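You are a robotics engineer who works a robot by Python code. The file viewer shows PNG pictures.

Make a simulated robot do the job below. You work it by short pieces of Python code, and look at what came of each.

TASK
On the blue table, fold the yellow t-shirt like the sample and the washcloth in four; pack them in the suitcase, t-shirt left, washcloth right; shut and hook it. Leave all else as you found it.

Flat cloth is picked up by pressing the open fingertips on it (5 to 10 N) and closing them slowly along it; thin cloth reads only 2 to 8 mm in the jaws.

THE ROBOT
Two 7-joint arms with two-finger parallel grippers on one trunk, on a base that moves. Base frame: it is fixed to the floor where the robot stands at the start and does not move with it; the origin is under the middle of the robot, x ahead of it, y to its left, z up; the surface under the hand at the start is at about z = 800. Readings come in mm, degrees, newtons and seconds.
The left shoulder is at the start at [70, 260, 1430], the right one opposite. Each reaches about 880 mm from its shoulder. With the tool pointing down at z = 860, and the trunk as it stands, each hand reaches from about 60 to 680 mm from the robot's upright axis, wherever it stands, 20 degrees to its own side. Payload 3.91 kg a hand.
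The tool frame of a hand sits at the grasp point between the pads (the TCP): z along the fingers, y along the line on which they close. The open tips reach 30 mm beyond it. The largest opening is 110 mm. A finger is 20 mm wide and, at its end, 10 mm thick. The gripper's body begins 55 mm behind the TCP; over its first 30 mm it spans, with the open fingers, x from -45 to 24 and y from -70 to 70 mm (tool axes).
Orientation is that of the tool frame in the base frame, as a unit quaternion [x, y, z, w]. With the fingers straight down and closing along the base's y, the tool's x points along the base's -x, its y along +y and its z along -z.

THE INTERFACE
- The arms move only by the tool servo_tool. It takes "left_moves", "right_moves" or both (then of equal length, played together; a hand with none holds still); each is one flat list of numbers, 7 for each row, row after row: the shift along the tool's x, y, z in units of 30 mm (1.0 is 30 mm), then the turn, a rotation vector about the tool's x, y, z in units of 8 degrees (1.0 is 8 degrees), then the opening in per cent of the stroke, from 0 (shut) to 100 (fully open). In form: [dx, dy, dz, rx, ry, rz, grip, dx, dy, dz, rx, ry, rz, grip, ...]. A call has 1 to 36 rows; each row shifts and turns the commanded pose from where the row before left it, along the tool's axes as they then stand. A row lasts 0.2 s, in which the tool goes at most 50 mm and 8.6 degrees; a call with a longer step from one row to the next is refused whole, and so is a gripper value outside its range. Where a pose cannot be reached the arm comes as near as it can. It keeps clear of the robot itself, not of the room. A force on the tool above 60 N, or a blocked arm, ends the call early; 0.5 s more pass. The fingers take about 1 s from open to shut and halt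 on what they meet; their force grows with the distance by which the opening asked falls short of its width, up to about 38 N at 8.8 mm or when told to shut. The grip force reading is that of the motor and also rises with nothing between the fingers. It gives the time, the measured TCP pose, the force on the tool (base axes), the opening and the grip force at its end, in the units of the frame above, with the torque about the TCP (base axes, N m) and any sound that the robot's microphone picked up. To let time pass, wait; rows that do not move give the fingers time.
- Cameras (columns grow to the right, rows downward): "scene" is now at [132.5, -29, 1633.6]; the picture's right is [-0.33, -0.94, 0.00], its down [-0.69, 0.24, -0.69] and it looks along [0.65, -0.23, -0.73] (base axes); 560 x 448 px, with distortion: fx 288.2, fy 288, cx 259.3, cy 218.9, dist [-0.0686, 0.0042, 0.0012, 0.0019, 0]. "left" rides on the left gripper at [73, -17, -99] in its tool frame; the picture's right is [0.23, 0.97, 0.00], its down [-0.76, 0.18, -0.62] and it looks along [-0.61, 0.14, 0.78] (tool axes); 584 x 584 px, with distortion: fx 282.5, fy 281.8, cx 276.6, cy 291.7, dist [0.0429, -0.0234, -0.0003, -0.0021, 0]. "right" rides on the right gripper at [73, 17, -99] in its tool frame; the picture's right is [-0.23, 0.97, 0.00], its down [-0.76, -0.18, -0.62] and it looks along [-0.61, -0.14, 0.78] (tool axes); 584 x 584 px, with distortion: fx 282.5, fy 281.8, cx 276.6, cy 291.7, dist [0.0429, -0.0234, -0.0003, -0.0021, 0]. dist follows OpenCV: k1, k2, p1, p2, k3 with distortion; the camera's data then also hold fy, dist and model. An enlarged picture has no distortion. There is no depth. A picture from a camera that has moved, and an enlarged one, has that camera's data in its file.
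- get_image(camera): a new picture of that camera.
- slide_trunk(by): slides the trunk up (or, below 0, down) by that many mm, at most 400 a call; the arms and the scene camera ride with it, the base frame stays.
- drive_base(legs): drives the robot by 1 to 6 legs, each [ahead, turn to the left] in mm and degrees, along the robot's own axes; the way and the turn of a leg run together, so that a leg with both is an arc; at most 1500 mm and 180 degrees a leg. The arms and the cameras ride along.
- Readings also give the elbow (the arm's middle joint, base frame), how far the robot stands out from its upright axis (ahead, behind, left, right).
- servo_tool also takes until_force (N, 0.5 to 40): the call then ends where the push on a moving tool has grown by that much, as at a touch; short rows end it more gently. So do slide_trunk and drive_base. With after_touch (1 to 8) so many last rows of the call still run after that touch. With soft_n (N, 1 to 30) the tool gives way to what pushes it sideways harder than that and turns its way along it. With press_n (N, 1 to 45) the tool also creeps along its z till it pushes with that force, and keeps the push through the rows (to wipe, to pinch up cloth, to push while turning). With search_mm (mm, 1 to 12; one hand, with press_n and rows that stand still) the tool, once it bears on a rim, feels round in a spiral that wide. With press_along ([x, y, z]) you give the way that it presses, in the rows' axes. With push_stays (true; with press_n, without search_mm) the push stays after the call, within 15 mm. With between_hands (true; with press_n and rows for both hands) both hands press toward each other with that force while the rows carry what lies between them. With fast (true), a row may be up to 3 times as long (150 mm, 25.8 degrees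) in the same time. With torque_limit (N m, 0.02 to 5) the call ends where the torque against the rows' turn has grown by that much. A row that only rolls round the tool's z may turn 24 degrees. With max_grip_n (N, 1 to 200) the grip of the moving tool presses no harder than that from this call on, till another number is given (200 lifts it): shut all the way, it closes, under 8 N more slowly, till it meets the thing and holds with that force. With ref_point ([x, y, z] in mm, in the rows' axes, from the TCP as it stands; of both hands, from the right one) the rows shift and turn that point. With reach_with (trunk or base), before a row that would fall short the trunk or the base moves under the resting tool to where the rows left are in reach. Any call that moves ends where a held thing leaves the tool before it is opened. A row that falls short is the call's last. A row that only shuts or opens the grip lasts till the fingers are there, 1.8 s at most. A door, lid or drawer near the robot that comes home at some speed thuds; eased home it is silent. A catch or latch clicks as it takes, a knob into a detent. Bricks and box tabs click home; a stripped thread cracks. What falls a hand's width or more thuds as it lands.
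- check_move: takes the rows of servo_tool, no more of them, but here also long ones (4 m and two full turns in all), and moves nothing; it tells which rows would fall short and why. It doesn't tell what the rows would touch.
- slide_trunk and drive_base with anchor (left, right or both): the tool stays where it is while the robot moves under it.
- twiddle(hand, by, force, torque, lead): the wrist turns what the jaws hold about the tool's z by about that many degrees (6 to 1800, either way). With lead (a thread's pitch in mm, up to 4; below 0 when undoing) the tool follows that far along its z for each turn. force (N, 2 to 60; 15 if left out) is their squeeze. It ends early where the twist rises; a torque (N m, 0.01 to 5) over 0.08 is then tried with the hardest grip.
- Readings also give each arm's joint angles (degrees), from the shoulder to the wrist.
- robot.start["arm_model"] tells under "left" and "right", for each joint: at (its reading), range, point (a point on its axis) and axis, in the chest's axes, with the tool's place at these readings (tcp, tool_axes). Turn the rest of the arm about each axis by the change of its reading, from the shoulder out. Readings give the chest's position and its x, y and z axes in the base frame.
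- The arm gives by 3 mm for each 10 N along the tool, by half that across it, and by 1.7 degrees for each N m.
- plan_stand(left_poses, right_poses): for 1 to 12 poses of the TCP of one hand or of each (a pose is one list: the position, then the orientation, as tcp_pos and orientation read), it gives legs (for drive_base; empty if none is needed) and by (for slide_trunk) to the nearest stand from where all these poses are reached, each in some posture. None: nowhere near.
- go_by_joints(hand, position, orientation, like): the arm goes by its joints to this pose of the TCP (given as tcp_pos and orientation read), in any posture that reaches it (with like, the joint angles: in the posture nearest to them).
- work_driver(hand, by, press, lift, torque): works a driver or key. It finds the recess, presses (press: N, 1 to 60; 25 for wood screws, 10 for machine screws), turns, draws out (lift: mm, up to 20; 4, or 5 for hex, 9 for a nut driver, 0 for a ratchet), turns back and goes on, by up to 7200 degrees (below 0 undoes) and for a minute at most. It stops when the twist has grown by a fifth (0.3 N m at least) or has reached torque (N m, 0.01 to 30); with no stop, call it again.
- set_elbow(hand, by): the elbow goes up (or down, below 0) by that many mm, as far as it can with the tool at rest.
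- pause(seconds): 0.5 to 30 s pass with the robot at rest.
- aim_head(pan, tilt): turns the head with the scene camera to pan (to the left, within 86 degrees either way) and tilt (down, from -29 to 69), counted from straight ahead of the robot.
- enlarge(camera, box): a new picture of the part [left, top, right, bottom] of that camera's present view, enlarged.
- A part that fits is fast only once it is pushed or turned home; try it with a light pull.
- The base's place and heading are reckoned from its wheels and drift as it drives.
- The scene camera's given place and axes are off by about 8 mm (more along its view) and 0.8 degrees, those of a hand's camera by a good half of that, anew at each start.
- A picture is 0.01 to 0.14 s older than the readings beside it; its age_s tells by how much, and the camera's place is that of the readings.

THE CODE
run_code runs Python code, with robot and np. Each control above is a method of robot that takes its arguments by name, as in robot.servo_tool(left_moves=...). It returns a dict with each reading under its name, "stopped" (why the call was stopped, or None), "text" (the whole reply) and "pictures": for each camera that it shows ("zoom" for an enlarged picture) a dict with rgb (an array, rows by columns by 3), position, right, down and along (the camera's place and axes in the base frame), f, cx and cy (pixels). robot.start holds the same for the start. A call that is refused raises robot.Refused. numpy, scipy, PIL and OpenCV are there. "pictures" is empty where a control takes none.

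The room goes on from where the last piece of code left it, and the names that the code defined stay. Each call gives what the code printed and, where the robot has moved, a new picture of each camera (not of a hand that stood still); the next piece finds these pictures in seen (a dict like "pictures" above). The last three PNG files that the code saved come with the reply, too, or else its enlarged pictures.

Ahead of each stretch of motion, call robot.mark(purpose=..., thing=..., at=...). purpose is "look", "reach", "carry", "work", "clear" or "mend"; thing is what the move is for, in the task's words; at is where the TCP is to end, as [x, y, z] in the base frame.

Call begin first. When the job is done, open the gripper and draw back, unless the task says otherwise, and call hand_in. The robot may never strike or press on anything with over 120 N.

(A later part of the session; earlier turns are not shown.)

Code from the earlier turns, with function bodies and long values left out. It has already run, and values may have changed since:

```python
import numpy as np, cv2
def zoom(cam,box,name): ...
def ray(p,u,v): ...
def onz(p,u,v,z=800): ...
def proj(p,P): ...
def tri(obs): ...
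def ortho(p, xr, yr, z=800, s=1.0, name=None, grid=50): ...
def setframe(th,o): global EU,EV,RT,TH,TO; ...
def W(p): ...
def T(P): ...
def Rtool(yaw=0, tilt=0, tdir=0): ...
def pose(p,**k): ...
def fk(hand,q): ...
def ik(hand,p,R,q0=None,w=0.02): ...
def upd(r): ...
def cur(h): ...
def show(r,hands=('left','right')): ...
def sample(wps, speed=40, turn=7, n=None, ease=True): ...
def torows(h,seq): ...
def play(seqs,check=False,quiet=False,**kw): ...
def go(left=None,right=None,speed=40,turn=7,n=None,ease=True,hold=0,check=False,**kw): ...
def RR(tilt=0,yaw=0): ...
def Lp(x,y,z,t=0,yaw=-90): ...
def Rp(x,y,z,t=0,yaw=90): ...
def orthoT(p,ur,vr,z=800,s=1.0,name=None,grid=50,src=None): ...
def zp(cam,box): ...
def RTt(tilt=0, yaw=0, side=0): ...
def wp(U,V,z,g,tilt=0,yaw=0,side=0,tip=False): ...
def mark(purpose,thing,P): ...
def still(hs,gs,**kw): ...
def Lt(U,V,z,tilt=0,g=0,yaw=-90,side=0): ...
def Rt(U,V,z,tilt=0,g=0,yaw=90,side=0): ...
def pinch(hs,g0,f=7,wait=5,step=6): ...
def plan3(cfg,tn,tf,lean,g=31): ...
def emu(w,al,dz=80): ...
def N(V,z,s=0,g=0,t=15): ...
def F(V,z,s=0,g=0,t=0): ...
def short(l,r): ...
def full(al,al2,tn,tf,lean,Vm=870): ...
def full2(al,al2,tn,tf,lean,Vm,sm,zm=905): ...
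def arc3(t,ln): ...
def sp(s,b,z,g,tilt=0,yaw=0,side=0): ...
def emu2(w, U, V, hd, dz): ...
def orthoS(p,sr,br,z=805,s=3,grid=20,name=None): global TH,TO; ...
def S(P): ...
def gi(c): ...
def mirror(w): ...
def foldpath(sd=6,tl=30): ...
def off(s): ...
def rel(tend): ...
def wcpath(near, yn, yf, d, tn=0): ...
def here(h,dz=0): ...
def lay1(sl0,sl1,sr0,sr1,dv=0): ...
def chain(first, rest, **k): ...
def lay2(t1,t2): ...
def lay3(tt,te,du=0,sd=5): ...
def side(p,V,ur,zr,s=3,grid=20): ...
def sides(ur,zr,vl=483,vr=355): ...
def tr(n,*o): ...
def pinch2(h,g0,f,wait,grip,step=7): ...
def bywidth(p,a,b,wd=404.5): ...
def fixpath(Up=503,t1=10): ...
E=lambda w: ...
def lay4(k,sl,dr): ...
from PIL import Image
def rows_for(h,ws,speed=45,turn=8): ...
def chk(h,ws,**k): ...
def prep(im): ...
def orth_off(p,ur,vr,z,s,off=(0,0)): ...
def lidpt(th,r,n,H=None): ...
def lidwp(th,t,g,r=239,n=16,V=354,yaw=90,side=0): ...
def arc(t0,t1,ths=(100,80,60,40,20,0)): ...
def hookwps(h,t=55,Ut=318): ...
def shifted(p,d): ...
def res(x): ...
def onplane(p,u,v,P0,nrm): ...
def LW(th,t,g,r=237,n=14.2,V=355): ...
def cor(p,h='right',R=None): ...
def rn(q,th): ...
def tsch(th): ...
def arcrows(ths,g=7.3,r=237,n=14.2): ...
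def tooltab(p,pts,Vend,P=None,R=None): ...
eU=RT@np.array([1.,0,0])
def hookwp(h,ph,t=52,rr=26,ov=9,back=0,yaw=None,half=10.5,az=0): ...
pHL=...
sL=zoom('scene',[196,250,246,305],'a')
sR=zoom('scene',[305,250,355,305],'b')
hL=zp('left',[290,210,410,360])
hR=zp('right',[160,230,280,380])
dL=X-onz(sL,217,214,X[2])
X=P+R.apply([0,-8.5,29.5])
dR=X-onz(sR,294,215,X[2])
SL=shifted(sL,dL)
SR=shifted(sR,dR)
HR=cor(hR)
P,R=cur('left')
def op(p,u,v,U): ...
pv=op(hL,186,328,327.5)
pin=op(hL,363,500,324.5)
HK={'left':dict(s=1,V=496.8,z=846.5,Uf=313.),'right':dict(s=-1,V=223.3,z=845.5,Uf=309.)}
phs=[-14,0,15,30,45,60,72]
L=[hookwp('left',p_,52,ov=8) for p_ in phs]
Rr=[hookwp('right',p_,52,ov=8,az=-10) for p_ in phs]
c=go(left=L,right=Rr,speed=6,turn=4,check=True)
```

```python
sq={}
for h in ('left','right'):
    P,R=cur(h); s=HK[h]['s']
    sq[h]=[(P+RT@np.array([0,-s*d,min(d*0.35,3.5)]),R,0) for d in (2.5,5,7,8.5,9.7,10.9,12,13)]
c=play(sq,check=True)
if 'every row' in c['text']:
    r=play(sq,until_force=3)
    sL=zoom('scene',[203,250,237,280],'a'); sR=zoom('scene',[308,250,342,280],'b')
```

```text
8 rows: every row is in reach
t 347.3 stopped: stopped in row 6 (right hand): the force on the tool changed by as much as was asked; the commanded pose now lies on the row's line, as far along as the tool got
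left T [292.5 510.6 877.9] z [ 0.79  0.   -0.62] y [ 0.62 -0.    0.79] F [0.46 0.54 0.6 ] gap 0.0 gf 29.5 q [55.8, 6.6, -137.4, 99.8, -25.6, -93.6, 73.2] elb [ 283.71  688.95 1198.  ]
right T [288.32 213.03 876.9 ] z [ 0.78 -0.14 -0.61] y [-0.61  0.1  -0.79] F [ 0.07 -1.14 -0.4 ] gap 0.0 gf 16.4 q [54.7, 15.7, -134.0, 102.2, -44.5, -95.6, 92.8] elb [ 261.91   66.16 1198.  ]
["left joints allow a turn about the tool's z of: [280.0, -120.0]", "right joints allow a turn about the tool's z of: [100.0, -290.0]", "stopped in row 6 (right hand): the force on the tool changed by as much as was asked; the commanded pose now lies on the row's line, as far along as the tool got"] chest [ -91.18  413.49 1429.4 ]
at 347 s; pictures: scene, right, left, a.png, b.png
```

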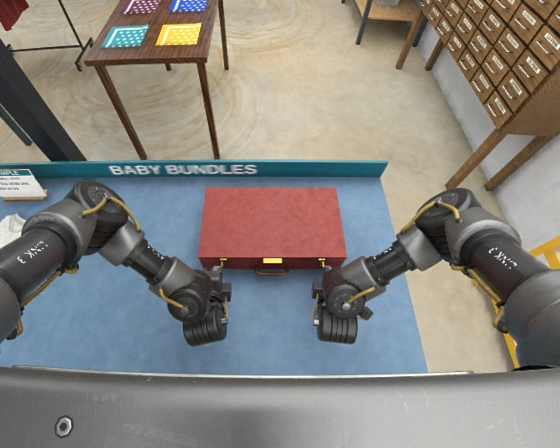

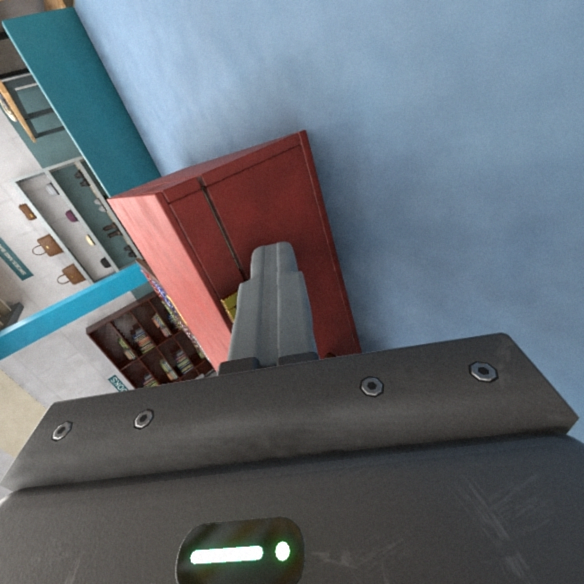

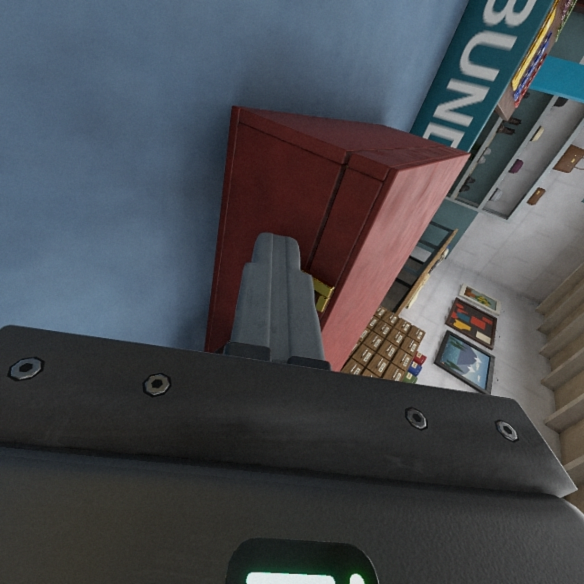

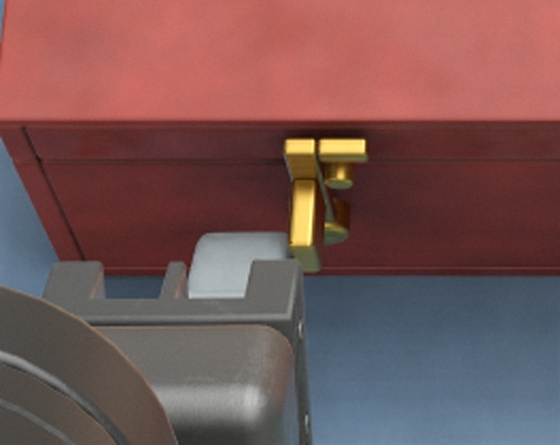

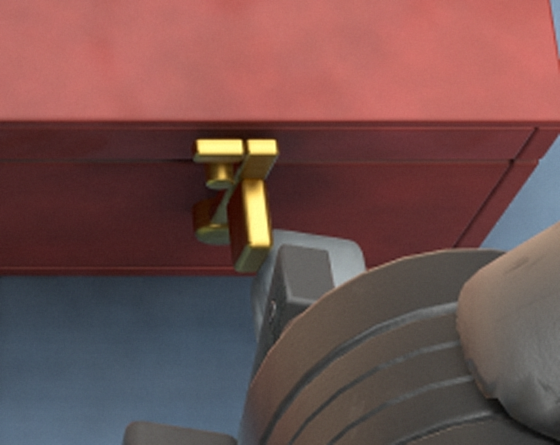

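```python
SL=shifted(sL,dL);SR=shifted(sR,dR)
for n,S,top,tip,piv,pin,Uf in [('L',SL,(300,153),(366,153),(336,234),(339,183),0),('R',SR,(262,153),(196,153),(213,234),(219,183),-3.5)]:
    t_=T(onz(S,*top,892.3)); b_=T(onz(S,*tip,892.3)); p_=T(onz(S,*piv,846.3)); q_=T(onz(S,*pin,883.5))
    print(n,t_,b_,p_,q_,'angle off upright',np.degrees(np.arctan2(t_[1]-p_[1],46)))
a=zoom('left',[290,260,360,330],'a'); b=zoom('right',[195,270,265,340],'b')
```

```text
L [328.12 496.5  892.3 ] [327.85 482.89 892.3 ] [327.83 493.92 846.3 ] [324.86 489.25 883.5 ] angle off upright 3.205647230347729
R [325.01 222.74 892.3 ] [325.28 236.35 892.3 ] [324.8  224.46 846.3 ] [322.05 230.38 883.5 ] angle off upright -2.150825539888398
at 347 s; pictures: a.png, b.png
```

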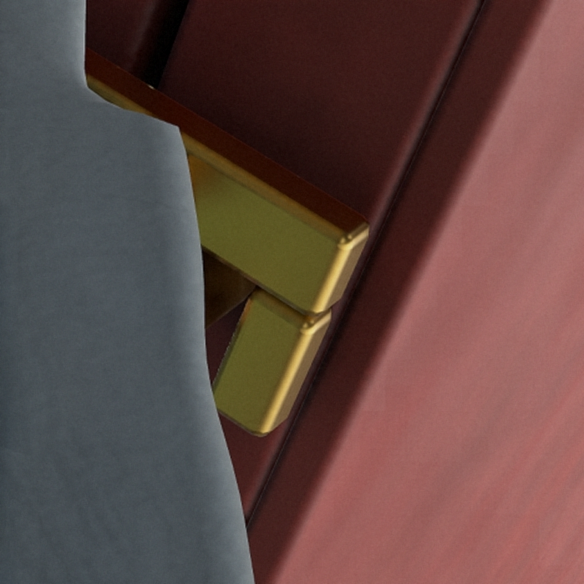

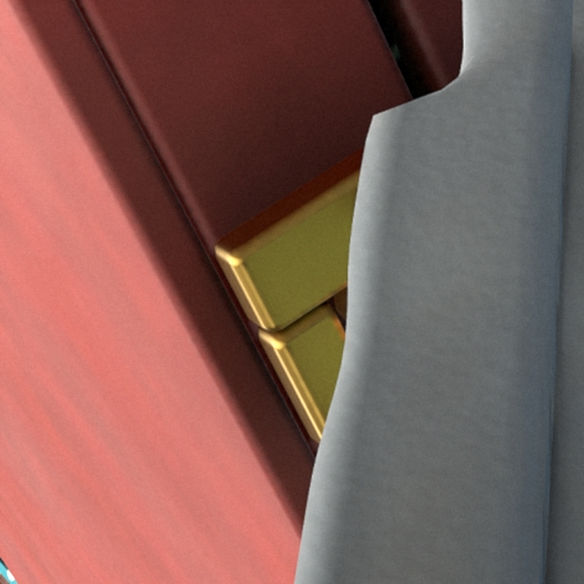

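```python
def rel(h,d,g):
    P,R=cur(h); return (P+RT@np.array(d,float),R,g)
L=[rel('left',[-22,6,8],0),wp(245,570,925,100,45,-90,0,tip=True)]
Rr=[rel('right',[-22,-6,8],0),wp(240,165,925,100,45,90,0,tip=True)]
c=go(left=L,right=Rr,speed=22,turn=5,check=True)
if 'every row' in c['text']:
    mark('clear','suitcase hooks',L[-1][0])
    r=go(left=L,right=Rr,speed=22,turn=5,max_grip_n=200)
    ps=zoom('scene',[190,180,360,300],'c')
    pl=gi('left'); uv=proj(pl,W([328,495,870])); print(uv)
    pr_=gi('right'); uv2=proj(pr_,W([325,225,870])); print(uv2)
    sL=zoom('scene',[203,250,237,280],'a'); sR=zoom('scene',[308,250,342,280],'b')
```

```text
7 rows: every row is in reach
t 349.1 stopped: None
left T [223.71 570.84 947.4 ] z [ 0.71 -0.   -0.71] y [0.71 0.   0.71] F [ 0.35 -0.09  0.6 ] gap 109.5 gf 0.2 q [53.0, 23.0, -128.3, 124.8, -30.9, -104.2, 66.1] elb [ 260.29  792.4  1199.  ]
right T [218.43 164.81 946.2 ] z [ 0.71 -0.   -0.71] y [-0.71  0.01 -0.71] F [ 0.17 -0.65 -0.6 ] gap 109.6 gf 0.0 q [54.1, 30.8, -128.3, 126.6, -63.6, -102.5, 95.3] elb [ 232.22  -25.54 1216.  ]
["left joints allow a turn about the tool's z of: [50.0, -110.0]", "right joints allow a turn about the tool's z of: [80.0, -80.0]"] chest [ -91.46  413.51 1429.4 ]
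[277.73 267.82]
[269.33 257.25]
at 349 s; pictures: scene, right, left, c.png, a.png, b.png
```

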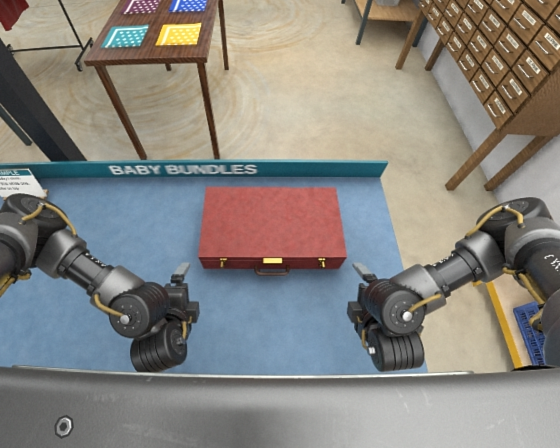

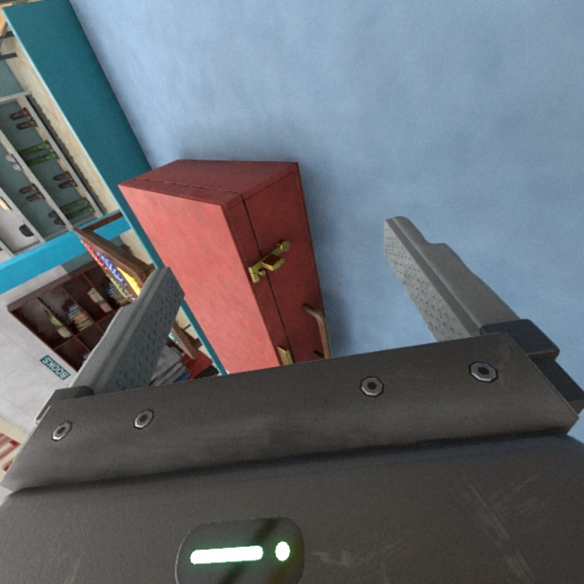

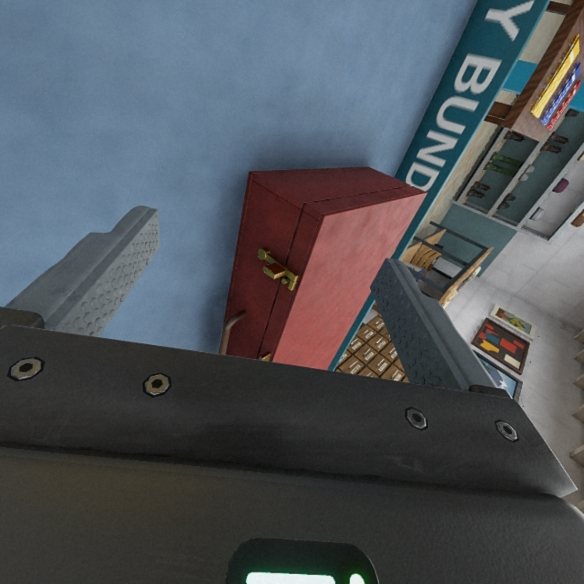

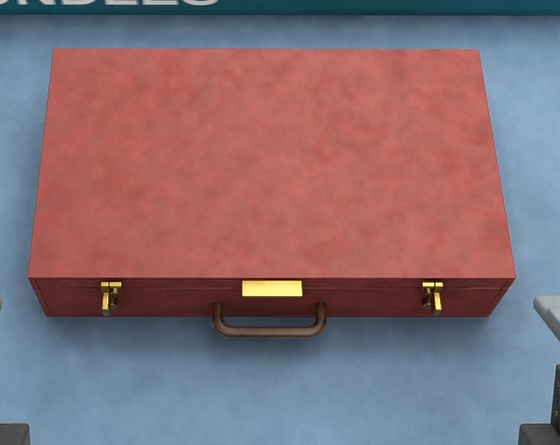

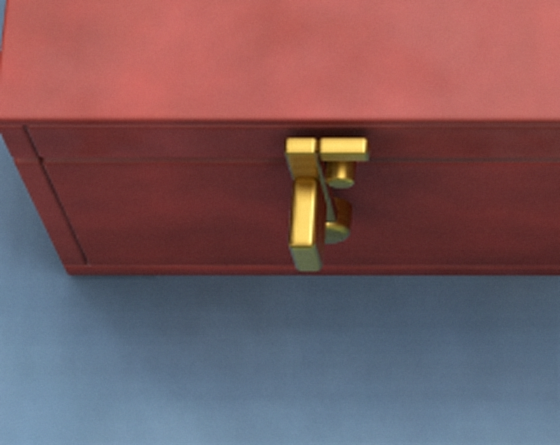

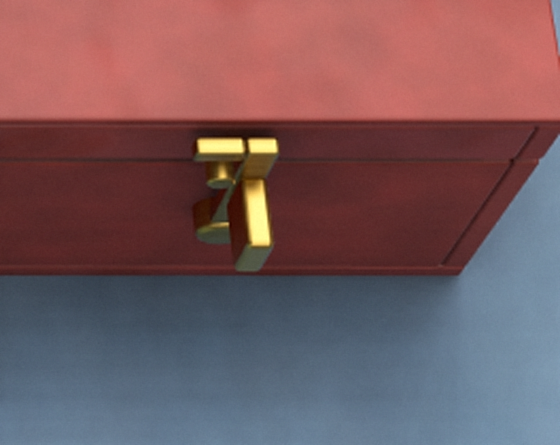

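```python
r=upd(robot.pause(seconds=1.5))
a=zoom('left',[243,233,313,303],'a'); b=zoom('right',[234,222,304,292],'b')
p=gi('scene'); Image.fromarray(p['rgb']).resize((1120,896),Image.LANCZOS).save('s.png')
```

```text
at 351 s; pictures: scene, a.png, b.png, s.png
```

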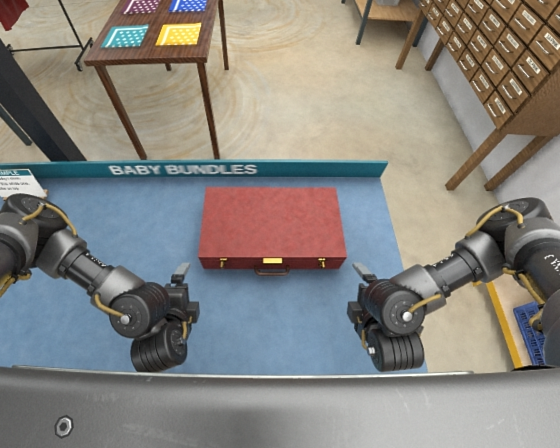

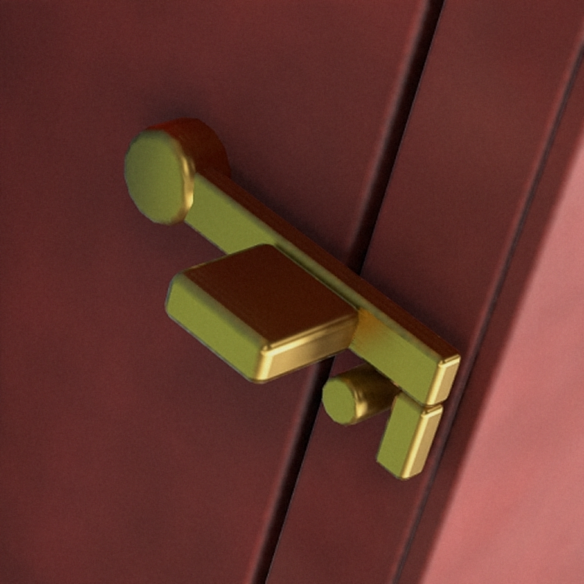

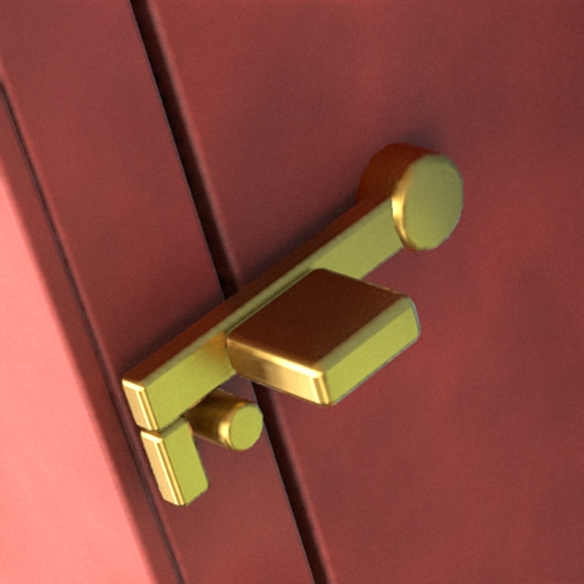

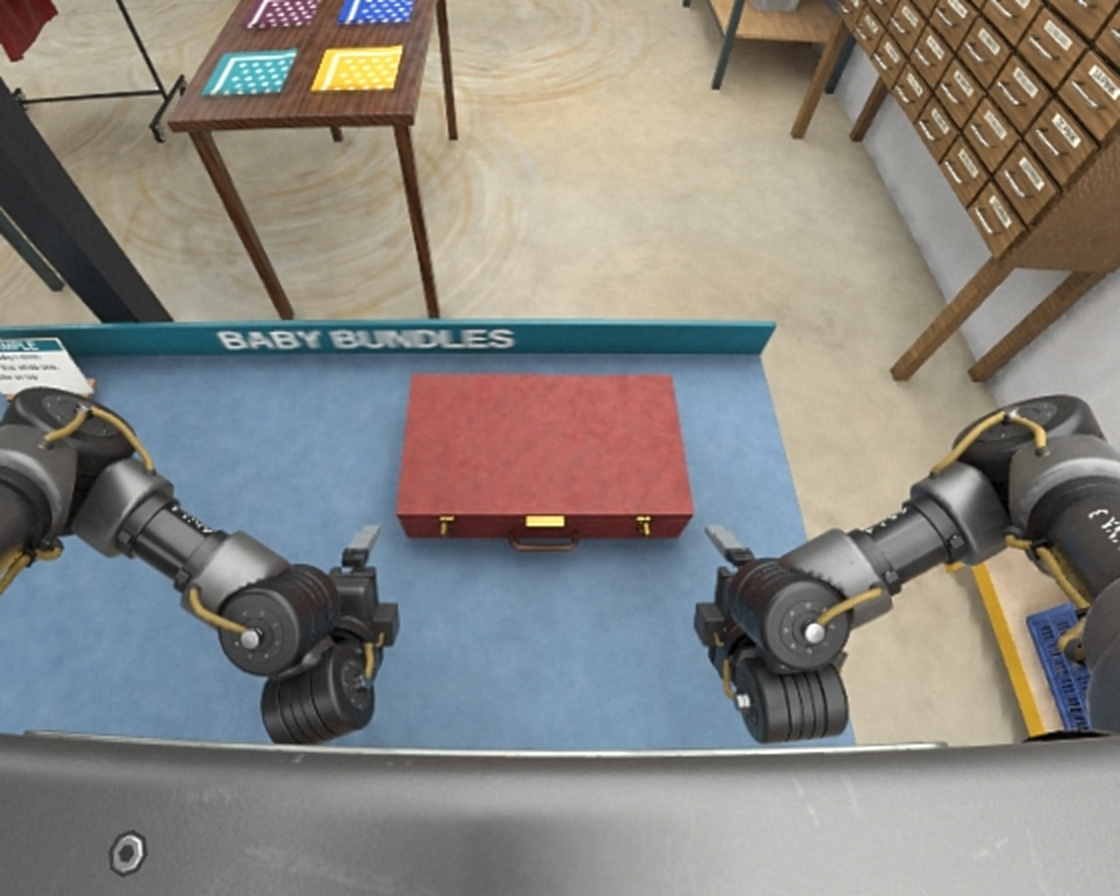

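Request:
hand_in()

```text
Handed in.
```

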